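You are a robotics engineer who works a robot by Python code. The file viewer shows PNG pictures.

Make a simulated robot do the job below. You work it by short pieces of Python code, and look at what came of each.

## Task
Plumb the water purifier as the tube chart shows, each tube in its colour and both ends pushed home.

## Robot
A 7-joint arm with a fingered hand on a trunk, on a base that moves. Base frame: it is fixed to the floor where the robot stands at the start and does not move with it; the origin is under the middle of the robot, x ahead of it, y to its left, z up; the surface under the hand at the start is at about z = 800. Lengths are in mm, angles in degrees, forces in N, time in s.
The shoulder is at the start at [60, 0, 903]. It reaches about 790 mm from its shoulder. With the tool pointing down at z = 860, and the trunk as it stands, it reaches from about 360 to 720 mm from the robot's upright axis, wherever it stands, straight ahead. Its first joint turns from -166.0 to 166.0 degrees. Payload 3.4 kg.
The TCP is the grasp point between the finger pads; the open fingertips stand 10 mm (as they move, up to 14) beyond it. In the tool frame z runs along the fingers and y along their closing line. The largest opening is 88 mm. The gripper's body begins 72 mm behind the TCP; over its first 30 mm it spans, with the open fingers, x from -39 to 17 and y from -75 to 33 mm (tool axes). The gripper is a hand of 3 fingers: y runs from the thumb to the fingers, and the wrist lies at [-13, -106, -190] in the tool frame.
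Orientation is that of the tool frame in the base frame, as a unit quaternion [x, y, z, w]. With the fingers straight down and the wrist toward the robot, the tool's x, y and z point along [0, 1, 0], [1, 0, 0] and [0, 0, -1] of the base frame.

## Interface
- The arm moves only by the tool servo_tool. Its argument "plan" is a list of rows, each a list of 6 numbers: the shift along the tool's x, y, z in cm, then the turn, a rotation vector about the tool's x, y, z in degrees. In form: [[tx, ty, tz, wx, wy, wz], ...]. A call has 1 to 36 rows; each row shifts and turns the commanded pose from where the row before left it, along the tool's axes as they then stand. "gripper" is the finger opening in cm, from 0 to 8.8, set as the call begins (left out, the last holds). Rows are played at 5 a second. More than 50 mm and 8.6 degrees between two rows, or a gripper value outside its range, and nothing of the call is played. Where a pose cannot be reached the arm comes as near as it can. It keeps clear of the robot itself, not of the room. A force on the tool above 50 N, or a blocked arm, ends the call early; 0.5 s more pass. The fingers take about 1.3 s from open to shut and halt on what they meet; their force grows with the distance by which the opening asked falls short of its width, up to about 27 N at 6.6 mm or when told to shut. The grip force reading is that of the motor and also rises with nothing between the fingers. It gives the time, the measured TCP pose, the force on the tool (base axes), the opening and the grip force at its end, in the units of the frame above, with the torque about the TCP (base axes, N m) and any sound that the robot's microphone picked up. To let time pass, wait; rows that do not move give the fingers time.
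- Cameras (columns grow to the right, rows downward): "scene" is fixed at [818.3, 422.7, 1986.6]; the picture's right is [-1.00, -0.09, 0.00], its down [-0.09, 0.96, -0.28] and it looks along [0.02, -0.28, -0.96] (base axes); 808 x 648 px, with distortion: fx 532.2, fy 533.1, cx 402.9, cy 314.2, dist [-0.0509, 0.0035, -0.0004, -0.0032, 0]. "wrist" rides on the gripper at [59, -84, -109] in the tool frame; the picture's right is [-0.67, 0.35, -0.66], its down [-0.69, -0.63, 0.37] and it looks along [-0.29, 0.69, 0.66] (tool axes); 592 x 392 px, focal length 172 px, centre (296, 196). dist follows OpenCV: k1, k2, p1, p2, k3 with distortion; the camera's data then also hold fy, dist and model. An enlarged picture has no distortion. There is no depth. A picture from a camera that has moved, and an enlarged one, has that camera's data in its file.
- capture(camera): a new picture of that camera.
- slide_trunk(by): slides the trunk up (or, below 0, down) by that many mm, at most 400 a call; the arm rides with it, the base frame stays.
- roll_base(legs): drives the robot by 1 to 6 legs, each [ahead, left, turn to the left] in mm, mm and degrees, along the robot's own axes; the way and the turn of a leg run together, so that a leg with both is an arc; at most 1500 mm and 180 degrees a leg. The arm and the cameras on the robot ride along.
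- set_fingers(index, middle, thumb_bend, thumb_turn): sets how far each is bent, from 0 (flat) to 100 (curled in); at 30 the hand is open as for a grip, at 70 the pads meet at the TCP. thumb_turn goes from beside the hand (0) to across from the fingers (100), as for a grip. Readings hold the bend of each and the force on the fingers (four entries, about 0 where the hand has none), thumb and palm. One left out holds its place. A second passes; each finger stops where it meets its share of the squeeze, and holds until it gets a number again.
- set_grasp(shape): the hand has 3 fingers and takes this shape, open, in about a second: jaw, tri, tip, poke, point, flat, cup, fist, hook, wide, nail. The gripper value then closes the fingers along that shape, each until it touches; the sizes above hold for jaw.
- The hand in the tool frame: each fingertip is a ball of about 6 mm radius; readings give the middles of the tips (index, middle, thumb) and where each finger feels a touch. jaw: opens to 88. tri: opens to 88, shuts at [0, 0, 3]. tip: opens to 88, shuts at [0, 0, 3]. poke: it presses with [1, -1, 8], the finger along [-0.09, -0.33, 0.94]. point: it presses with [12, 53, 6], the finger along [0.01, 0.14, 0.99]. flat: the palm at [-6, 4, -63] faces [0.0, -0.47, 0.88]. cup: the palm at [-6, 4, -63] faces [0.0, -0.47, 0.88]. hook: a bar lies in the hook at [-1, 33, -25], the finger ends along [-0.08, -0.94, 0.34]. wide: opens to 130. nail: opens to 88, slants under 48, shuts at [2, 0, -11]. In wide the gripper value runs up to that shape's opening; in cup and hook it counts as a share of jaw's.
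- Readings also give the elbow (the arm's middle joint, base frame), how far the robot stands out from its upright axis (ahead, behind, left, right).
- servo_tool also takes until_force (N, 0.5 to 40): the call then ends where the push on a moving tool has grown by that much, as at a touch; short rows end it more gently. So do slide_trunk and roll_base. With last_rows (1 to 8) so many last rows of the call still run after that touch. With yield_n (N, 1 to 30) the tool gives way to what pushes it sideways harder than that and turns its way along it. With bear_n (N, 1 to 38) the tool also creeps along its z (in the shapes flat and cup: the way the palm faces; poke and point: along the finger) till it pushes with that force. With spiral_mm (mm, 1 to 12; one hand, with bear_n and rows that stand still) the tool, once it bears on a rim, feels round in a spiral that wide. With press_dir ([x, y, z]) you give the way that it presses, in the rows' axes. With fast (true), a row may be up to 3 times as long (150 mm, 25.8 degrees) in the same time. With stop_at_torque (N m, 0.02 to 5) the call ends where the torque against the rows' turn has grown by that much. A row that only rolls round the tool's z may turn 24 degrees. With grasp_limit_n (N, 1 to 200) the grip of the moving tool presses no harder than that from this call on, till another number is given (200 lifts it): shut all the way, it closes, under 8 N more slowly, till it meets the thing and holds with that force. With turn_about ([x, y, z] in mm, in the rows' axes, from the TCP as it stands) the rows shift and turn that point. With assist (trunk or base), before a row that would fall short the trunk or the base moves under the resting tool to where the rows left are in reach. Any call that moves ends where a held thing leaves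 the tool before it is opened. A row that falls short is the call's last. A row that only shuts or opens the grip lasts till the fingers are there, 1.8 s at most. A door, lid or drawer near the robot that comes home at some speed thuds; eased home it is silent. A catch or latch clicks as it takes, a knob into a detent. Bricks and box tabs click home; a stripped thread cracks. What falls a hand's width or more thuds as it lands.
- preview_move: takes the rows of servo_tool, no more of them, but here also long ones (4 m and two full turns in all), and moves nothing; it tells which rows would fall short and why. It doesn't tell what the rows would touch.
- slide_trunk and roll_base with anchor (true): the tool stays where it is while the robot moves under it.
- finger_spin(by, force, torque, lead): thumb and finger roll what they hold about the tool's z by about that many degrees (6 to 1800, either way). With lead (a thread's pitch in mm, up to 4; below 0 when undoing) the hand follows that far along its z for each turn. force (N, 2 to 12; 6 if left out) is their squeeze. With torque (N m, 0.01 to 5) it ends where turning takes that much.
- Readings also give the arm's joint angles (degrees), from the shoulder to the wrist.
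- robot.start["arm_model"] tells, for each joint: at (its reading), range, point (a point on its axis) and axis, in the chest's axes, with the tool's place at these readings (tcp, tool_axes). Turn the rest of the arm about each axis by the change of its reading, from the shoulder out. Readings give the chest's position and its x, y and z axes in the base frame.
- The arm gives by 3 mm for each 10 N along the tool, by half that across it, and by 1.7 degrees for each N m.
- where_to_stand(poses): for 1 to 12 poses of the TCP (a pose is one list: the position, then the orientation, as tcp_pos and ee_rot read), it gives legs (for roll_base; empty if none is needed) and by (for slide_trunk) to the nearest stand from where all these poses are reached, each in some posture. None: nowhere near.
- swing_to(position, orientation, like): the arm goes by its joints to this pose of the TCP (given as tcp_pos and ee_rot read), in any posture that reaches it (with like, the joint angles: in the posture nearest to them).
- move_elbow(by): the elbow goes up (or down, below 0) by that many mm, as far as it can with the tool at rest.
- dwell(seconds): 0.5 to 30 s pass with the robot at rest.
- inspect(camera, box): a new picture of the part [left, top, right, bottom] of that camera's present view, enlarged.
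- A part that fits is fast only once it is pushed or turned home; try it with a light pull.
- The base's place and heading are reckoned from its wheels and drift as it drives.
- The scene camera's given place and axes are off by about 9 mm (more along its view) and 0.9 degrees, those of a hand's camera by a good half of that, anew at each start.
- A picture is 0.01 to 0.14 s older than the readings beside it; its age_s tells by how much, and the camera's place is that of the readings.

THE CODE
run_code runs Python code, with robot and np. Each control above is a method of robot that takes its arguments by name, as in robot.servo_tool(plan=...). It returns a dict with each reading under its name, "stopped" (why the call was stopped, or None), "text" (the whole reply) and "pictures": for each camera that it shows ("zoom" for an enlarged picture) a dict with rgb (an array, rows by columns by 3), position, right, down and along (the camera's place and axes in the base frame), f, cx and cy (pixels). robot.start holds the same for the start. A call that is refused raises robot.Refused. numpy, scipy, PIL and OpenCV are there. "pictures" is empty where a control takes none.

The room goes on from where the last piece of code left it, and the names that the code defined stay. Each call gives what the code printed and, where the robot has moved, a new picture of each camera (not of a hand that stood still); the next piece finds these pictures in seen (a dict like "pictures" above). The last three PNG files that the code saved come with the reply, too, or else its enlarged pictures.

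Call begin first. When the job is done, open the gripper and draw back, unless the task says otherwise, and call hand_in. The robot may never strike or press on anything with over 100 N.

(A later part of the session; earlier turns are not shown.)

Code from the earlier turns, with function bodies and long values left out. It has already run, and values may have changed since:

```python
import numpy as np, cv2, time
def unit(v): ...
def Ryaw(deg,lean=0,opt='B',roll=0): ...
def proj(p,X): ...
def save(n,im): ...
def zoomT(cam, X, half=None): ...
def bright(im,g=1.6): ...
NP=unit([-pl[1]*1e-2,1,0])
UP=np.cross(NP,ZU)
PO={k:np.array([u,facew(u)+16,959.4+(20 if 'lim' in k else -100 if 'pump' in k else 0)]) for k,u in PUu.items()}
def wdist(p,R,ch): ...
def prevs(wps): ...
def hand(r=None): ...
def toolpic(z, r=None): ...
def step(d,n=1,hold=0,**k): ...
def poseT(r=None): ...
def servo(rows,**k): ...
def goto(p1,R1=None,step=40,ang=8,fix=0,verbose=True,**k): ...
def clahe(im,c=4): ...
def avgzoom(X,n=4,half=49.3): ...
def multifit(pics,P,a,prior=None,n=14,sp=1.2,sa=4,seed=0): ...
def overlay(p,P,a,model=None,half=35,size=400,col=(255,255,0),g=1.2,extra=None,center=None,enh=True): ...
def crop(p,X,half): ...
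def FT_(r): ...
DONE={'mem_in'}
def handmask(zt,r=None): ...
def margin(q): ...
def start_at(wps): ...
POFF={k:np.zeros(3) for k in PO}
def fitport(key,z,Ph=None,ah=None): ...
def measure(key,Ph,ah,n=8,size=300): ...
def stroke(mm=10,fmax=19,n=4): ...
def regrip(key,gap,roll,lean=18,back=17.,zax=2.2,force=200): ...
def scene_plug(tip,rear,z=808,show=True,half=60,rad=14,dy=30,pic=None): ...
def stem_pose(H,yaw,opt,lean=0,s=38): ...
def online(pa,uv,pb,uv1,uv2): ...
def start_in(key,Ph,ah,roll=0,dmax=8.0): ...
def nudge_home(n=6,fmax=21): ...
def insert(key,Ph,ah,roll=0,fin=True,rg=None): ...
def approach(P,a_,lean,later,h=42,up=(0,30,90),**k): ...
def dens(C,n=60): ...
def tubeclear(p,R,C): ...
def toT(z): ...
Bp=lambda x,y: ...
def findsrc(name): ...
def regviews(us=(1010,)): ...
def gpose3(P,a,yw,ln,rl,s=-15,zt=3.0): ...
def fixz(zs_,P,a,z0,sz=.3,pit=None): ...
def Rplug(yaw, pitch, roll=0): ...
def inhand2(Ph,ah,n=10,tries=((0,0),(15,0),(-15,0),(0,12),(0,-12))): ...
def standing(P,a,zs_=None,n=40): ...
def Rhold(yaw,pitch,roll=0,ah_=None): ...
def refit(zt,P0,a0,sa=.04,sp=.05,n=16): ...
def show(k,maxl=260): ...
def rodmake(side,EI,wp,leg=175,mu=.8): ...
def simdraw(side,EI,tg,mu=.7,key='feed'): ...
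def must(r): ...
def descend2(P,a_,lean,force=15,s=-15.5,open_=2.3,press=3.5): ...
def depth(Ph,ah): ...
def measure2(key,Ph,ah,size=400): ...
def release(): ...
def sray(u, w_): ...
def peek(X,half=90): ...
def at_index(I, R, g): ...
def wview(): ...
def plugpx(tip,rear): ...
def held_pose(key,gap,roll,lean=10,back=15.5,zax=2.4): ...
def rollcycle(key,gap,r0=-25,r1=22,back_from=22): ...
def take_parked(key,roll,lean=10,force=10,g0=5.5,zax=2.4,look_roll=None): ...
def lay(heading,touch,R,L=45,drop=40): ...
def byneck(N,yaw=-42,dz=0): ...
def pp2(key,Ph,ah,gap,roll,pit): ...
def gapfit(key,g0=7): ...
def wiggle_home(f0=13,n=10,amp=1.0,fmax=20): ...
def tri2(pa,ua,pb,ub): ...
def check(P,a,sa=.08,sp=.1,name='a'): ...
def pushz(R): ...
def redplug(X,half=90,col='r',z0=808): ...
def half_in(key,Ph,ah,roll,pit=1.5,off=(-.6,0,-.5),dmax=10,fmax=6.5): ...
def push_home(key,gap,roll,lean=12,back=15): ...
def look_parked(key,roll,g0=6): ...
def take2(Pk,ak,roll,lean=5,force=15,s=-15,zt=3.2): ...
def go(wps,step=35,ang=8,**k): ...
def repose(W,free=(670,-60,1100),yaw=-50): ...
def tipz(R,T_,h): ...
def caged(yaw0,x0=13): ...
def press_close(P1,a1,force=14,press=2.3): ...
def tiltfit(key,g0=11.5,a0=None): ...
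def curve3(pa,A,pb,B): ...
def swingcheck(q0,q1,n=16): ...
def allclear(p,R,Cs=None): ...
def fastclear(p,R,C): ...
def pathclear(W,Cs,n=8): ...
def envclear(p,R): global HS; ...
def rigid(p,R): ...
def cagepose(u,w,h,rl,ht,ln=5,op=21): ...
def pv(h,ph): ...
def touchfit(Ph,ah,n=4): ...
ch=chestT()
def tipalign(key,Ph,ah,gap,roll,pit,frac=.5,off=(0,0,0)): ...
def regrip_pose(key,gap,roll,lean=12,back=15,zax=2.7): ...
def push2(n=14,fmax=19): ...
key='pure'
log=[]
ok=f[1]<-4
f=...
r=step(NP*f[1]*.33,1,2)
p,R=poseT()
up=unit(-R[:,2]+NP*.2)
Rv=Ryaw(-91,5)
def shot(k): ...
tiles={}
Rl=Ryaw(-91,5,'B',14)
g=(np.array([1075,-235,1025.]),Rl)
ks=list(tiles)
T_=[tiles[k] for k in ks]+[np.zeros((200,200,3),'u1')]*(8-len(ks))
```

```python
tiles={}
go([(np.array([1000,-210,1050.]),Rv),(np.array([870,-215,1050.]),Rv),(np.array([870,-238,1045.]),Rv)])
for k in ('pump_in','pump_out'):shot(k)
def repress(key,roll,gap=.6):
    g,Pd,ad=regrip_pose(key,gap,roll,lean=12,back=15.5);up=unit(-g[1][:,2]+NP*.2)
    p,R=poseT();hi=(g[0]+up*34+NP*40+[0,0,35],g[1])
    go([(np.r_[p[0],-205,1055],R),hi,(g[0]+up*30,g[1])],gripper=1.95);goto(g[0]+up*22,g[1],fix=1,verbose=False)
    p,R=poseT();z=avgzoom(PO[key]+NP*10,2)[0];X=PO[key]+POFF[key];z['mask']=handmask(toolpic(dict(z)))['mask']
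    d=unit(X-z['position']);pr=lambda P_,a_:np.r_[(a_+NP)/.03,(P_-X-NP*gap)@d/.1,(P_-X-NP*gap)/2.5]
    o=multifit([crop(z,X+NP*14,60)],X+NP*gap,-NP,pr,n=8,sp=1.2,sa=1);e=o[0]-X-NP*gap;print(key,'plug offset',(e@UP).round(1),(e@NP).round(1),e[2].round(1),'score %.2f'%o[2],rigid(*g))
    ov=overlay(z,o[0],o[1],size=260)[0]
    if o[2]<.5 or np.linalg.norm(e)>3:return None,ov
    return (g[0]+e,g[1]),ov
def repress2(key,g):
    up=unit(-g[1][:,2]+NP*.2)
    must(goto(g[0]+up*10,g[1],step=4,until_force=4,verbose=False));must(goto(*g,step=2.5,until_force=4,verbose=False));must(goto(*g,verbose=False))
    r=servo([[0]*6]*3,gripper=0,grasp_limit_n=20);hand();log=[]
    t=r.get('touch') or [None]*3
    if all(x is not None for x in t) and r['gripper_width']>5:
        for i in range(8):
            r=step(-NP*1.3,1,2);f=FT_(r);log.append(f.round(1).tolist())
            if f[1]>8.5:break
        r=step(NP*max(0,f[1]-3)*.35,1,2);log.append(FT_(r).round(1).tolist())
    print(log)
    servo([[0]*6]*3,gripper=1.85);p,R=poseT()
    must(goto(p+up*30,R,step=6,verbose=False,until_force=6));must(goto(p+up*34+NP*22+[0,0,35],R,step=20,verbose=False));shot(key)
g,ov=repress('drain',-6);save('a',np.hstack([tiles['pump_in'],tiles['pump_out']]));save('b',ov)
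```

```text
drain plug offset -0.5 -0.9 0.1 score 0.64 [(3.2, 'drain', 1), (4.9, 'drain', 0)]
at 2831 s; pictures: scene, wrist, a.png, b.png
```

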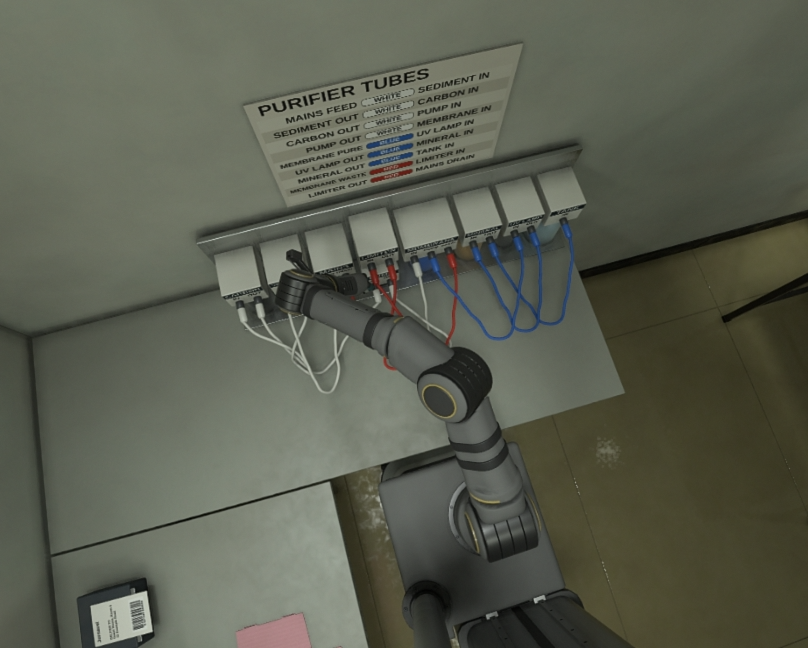

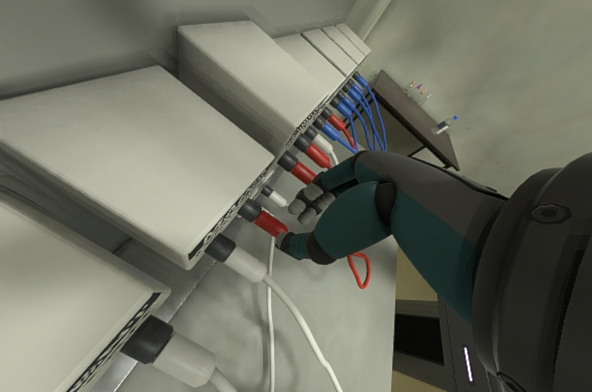

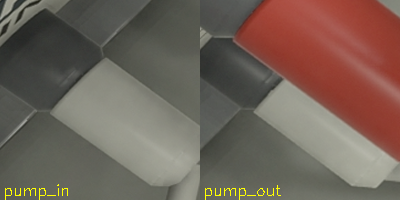

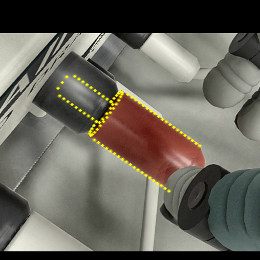

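```python
repress2('drain',g)
g,ov=repress('waste',-6);save('a',tiles['drain']);save('b',ov)
```

```text
w 8.5 ff 20.0 [13.8, 7.4, 0.0, 0.1, 20.4, 0.1] tips [[0.9, 8.7, 3.0], [-9.1, 8.3, 2.5], [0.6, -11.5, 2.0]] touch [[1.2, 6.2, 3.3], [-8.4, 5.6, 3.8], [0.2, -9.0, 3.8]] F [-0.07 -2.34  1.5 ] stop None []
[[1.1, -0.5, 1.3], [1.1, 2.1, 1.1], [1.5, 4.4, 0.6], [-0.1, 6.2, 0.5], [-0.6, 7.1, 0.8], [-0.1, 7.5, 0.5], [-1.3, 11.2, 0.5], [0.8, 7.3, 2.4]]
waste plug offset 0.8 -0.5 -0.5 score 0.67 [(3.5, 'waste', 1), (5.2, 'waste', 0)]
at 2853 s; pictures: scene, wrist, a.png, b.png
```

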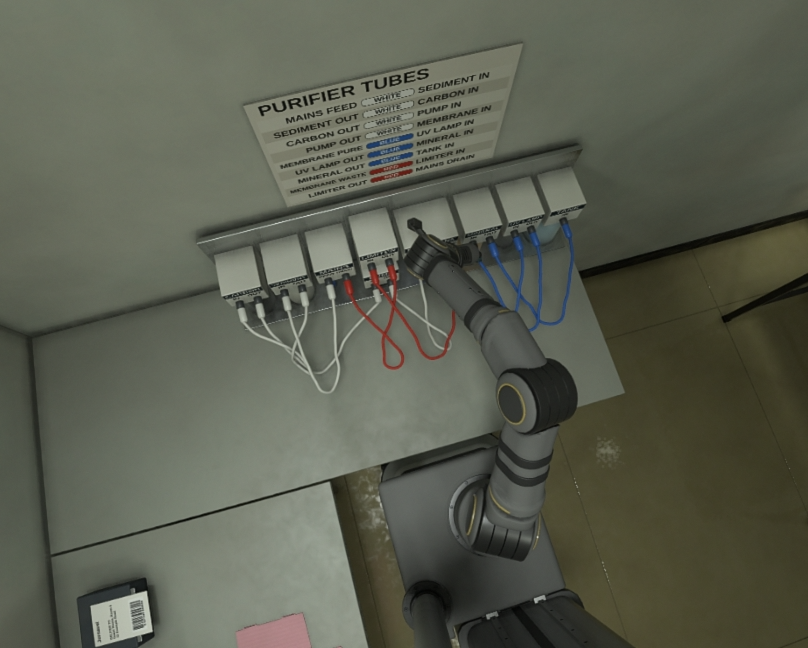

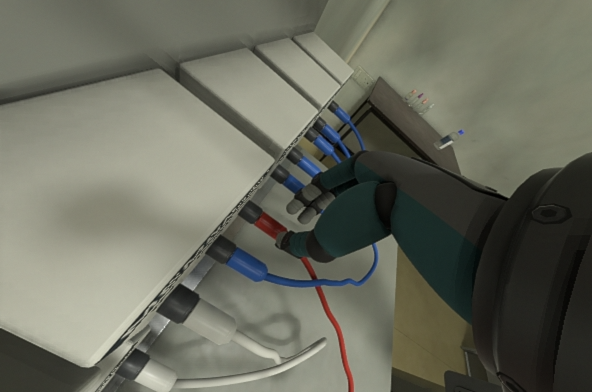

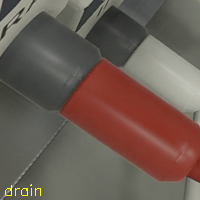

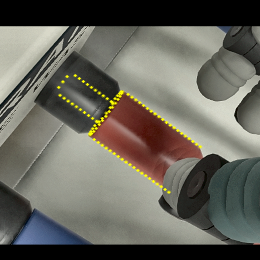

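```python
repress2('waste',g)
POFF['min_out']=np.array([0,-1.4,0.])
g,ov=repress('min_out',-6);save('b',ov)
if g is not None:repress2('min_out',g)
save('a',np.hstack([tiles[k] for k in ('waste','min_out') if k in tiles]))
```

```text
w 8.4 ff 20.0 [13.2, 5.6, 0.1, 0.0, 19.1, 0.1] tips [[7.2, 10.1, 2.1], [-9.4, 11.0, 3.0], [0.3, -11.3, 1.9]] touch [[8.0, 6.7, 2.5], [-10.2, 6.7, 0.6], [-0.2, -7.8, 2.4]] F [ 0.18  1.54 -0.6 ] stop None []
[[0.6, 3.6, 0.6], [0.6, 6.0, 0.7], [0.3, 7.4, 0.1], [0.5, 9.8, 0.5], [0.5, 6.4, 0.2]]
min_out plug offset 0.0 0.9 -0.0 score 0.61 [(2.9, 'min_out', 1), (4.6, 'min_out', 0)]
w 10.4 ff 20.2 [12.2, 5.7, 0.0, 0.0, 18.4, 0.0] tips [[6.8, 11.5, 3.3], [-7.9, 11.9, 2.7], [0.3, -10.3, 2.2]] touch [[6.6, 8.7, 3.2], [-8.5, 7.6, 2.3], [0.6, -5.1, 1.7]] F [0.37 1.47 0.3 ] stop None []
[[0.1, 3.6, -0.6], [-0.2, 6.2, 0.2], [0.1, 8.0, -0.3], [0.9, 11.1, -0.1], [1.2, 7.3, 1.1]]
at 2883 s; pictures: scene, wrist, b.png, a.png
```

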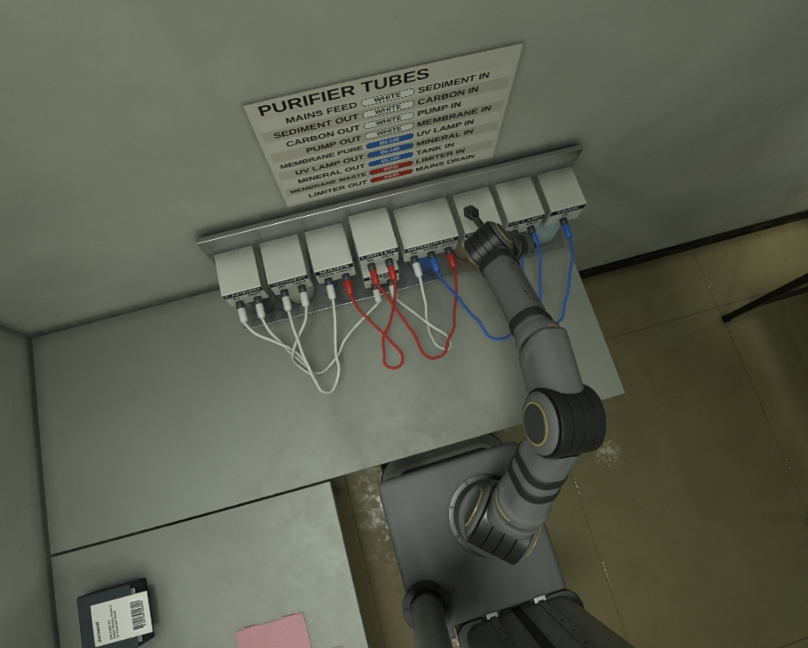

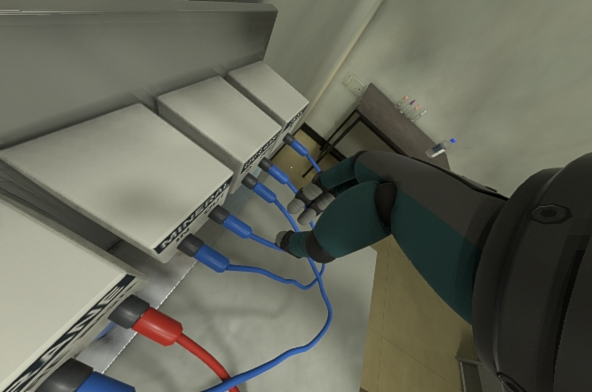

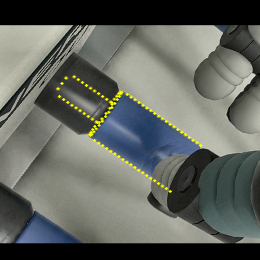

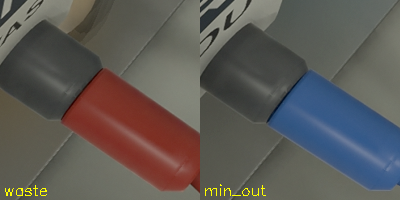

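```python
POFF['uv_out']=np.array([0,-1.0,0.])
for k,rl in (('uv_out',-6),('uv_in',7)):
    g,ov=repress(k,rl)
    if g is not None:repress2(k,g)
    else:print('skipped',k);save('b',ov);break
save('a',np.hstack([tiles[k] for k in ('uv_out','uv_in') if k in tiles]))
```

```text
uv_out plug offset 0.2 0.6 -0.1 score 0.65 [(2.9, 'uv_out', 1), (4.6, 'uv_out', 0)]
w 11.3 ff 19.8 [11.2, 5.9, 0.0, 0.0, 17.2, 0.0] tips [[3.1, 9.7, 2.9], [-9.5, 10.7, 2.4], [0.5, -11.2, 2.1]] touch [[3.9, 6.8, 3.0], [-8.8, 6.7, 2.3], [-0.3, -7.6, 1.7]] F [ 0.82 -1.19  0.7 ] stop None []
[[0.7, -0.9, 0.0], [0.9, 1.6, 0.0], [0.5, 5.0, 0.2], [1.3, 6.6, 0.4], [0.6, 7.6, -0.3], [1.7, 10.8, -0.4], [1.0, 7.4, 0.1]]
uv_in plug offset 0.8 -0.1 -0.6 score 0.66 [(3.2, 'uv_in', 1), (4.8, 'uv_in', 0)]
w 10.0 ff 20.6 [11.8, 4.4, 0.1, 0.0, 16.4, 0.0] tips [[6.3, 10.8, 3.0], [-8.8, 8.5, 2.7], [0.7, -9.4, 2.6]] touch [[6.6, 6.9, 1.4], [-8.6, 6.3, 0.6], [0.3, -7.0, 0.9]] F [-0.12  2.41 -0.1 ] stop None []
[[-0.7, 3.2, 0.3], [-0.5, 5.4, 0.4], [-0.2, 4.9, 0.0], [1.5, 4.7, -0.5], [2.0, 6.9, -0.0], [1.3, 7.2, -0.1], [0.9, 8.1, -0.3], [1.1, 10.5, -0.4], [0.5, 7.7, -0.1]]
at 2922 s; pictures: scene, wrist, a.png
```

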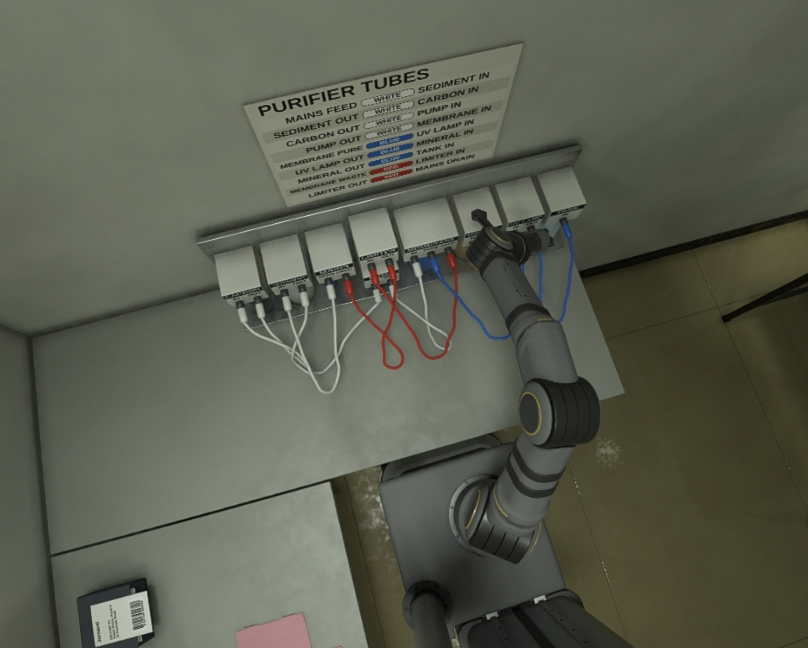

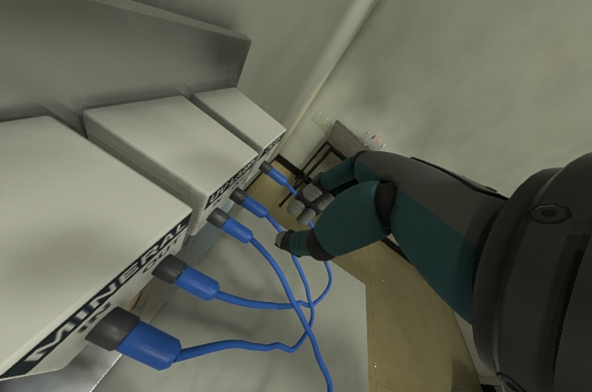

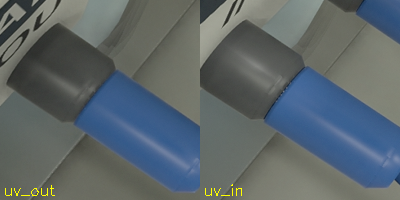

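```python
p,R=poseT();go([(np.array([540,-170,1080.]),R),(np.array([470,-10,1100.]),Ryaw(-70,5))],gripper=6.0);robot.dwell(seconds=2)
print(poseT()[0])
z=robot.inspect(camera='scene',box=[235,35,535,215])['pictures']['zoom'];save('a',bright(z['rgb'],1.2))
z=robot.inspect(camera='scene',box=[205,225,465,410])['pictures']['zoom'];save('b',bright(z['rgb'],1.3))
z=robot.inspect(camera='scene',box=[350,185,600,375])['pictures']['zoom'];save('c',bright(z['rgb'],1.3))
```

```text
[ 468.47  -11.48 1098.21]
at 2927 s; pictures: scene, wrist, a.png, b.png, c.png
```

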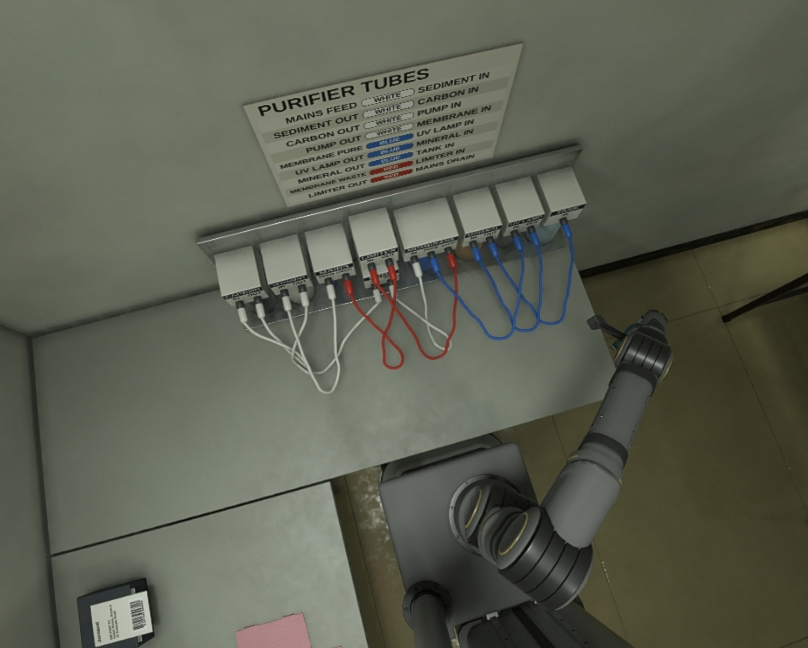

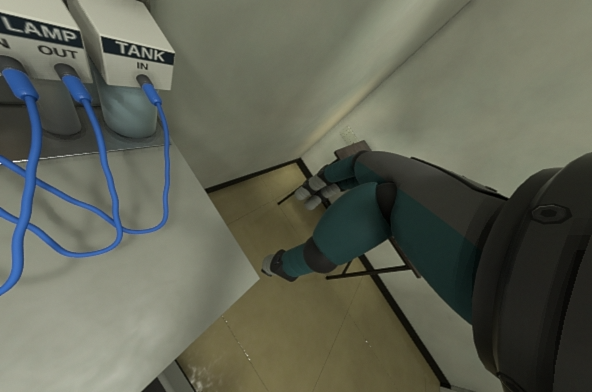

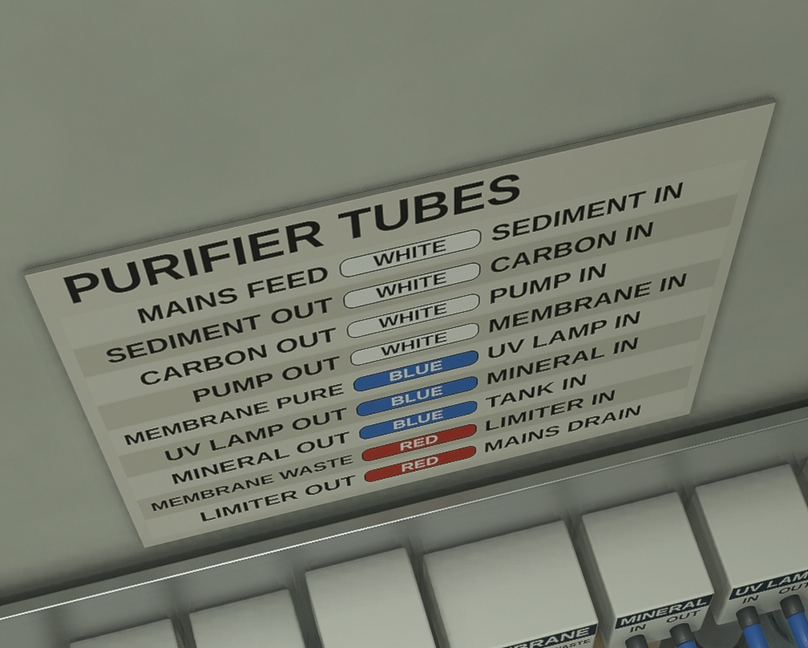

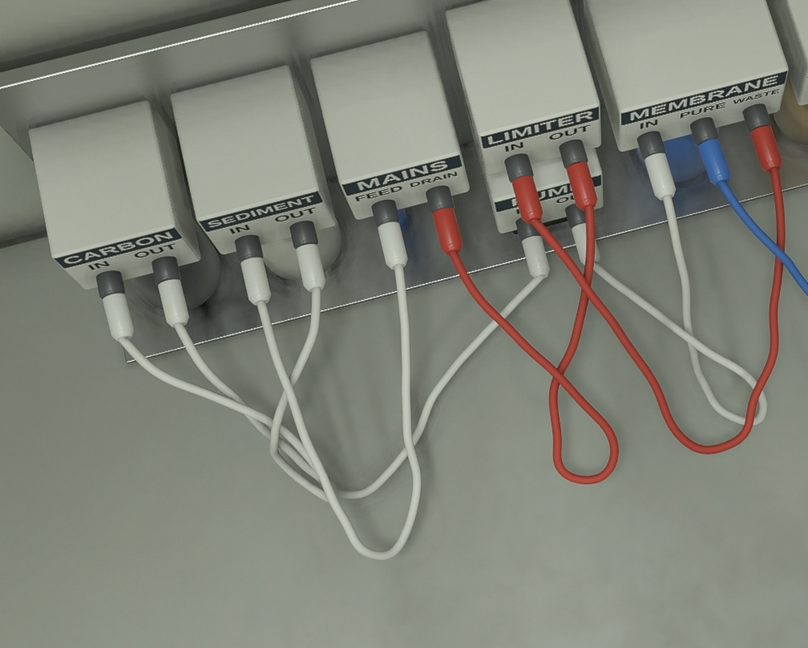

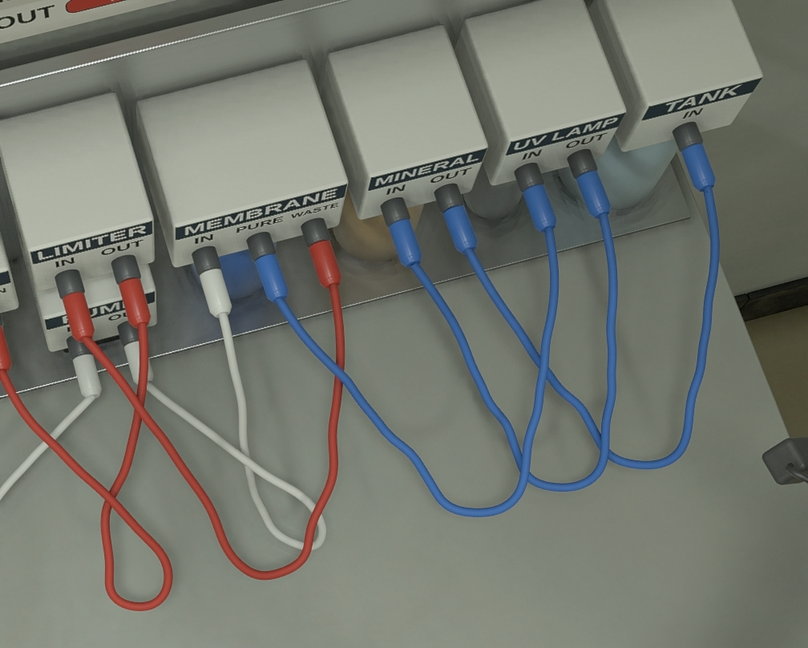

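```python
z=robot.inspect(camera='scene',box=[232,300,367,408])['pictures']['zoom'];save('a',clahe(bright(z['rgb'],1.2),2))
print(sorted(DONE),len(DONE))
```

```text
['carbon_in', 'carbon_out', 'drain', 'feed', 'lim_in', 'lim_out', 'mem_in', 'min_in', 'min_out', 'pump_in', 'pump_out', 'pure', 'sed_in', 'sed_out', 'tank', 'uv_in', 'uv_out', 'waste'] 18
at 2927 s; pictures: a.png
```

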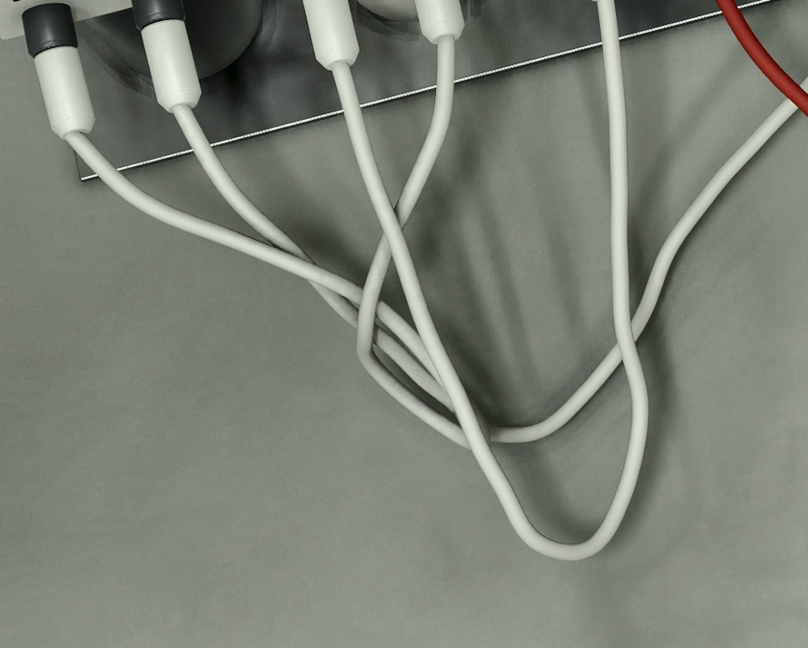

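```python
home=poseT()
Wv=[(np.array([600,-120,1090.]),Ryaw(-85,5)),(np.array([850,-150,1070.]),Ryaw(-100,5)),(np.array([985,-110,1010.]),Ryaw(-110,5))]
print(prevs(Wv),[round(wdist(*g,ch)) for g in Wv],rigid(*Wv[-1]))
go(Wv,gripper=2.5)
z=zoomT('wrist',np.array([1055,-160,865.]),70);save('a',clahe(bright(z['rgb'],1.2),2))
go([Wv[1],Wv[0],home],gripper=6.0);robot.dwell(seconds=1.5);print(poseT()[0])
```

```text
every row is in reach [360, 423, 459] [(153.9, 'block1005', 17), (157.1, 'sed_out', 6)]
[ 468.8    -7.83 1103.01]
at 2938 s; pictures: scene, wrist, a.png
```

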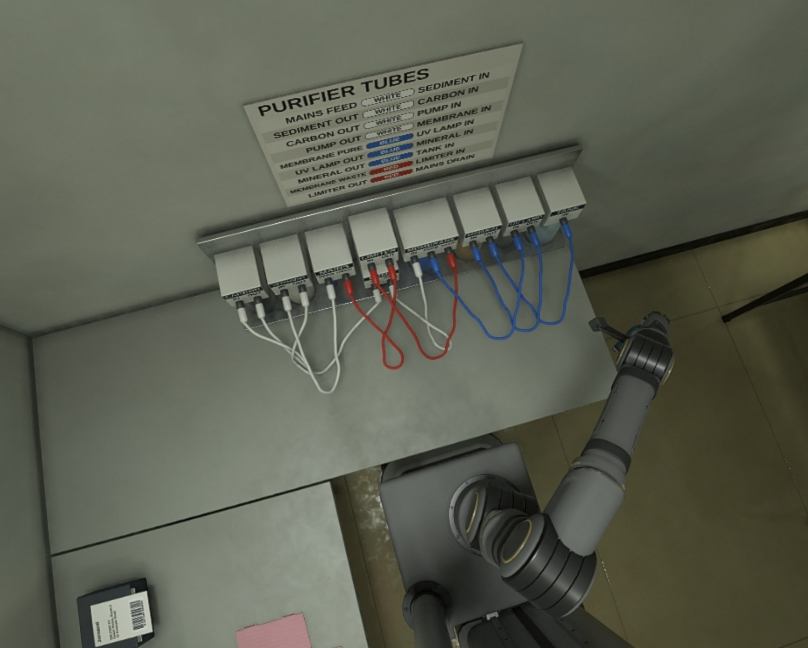

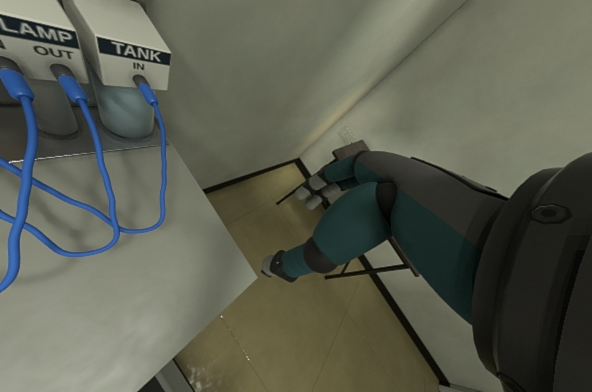

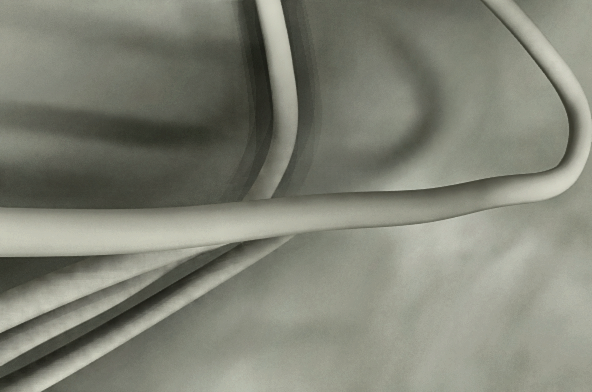

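Request:
hand_in()

```text
Handed in.
```

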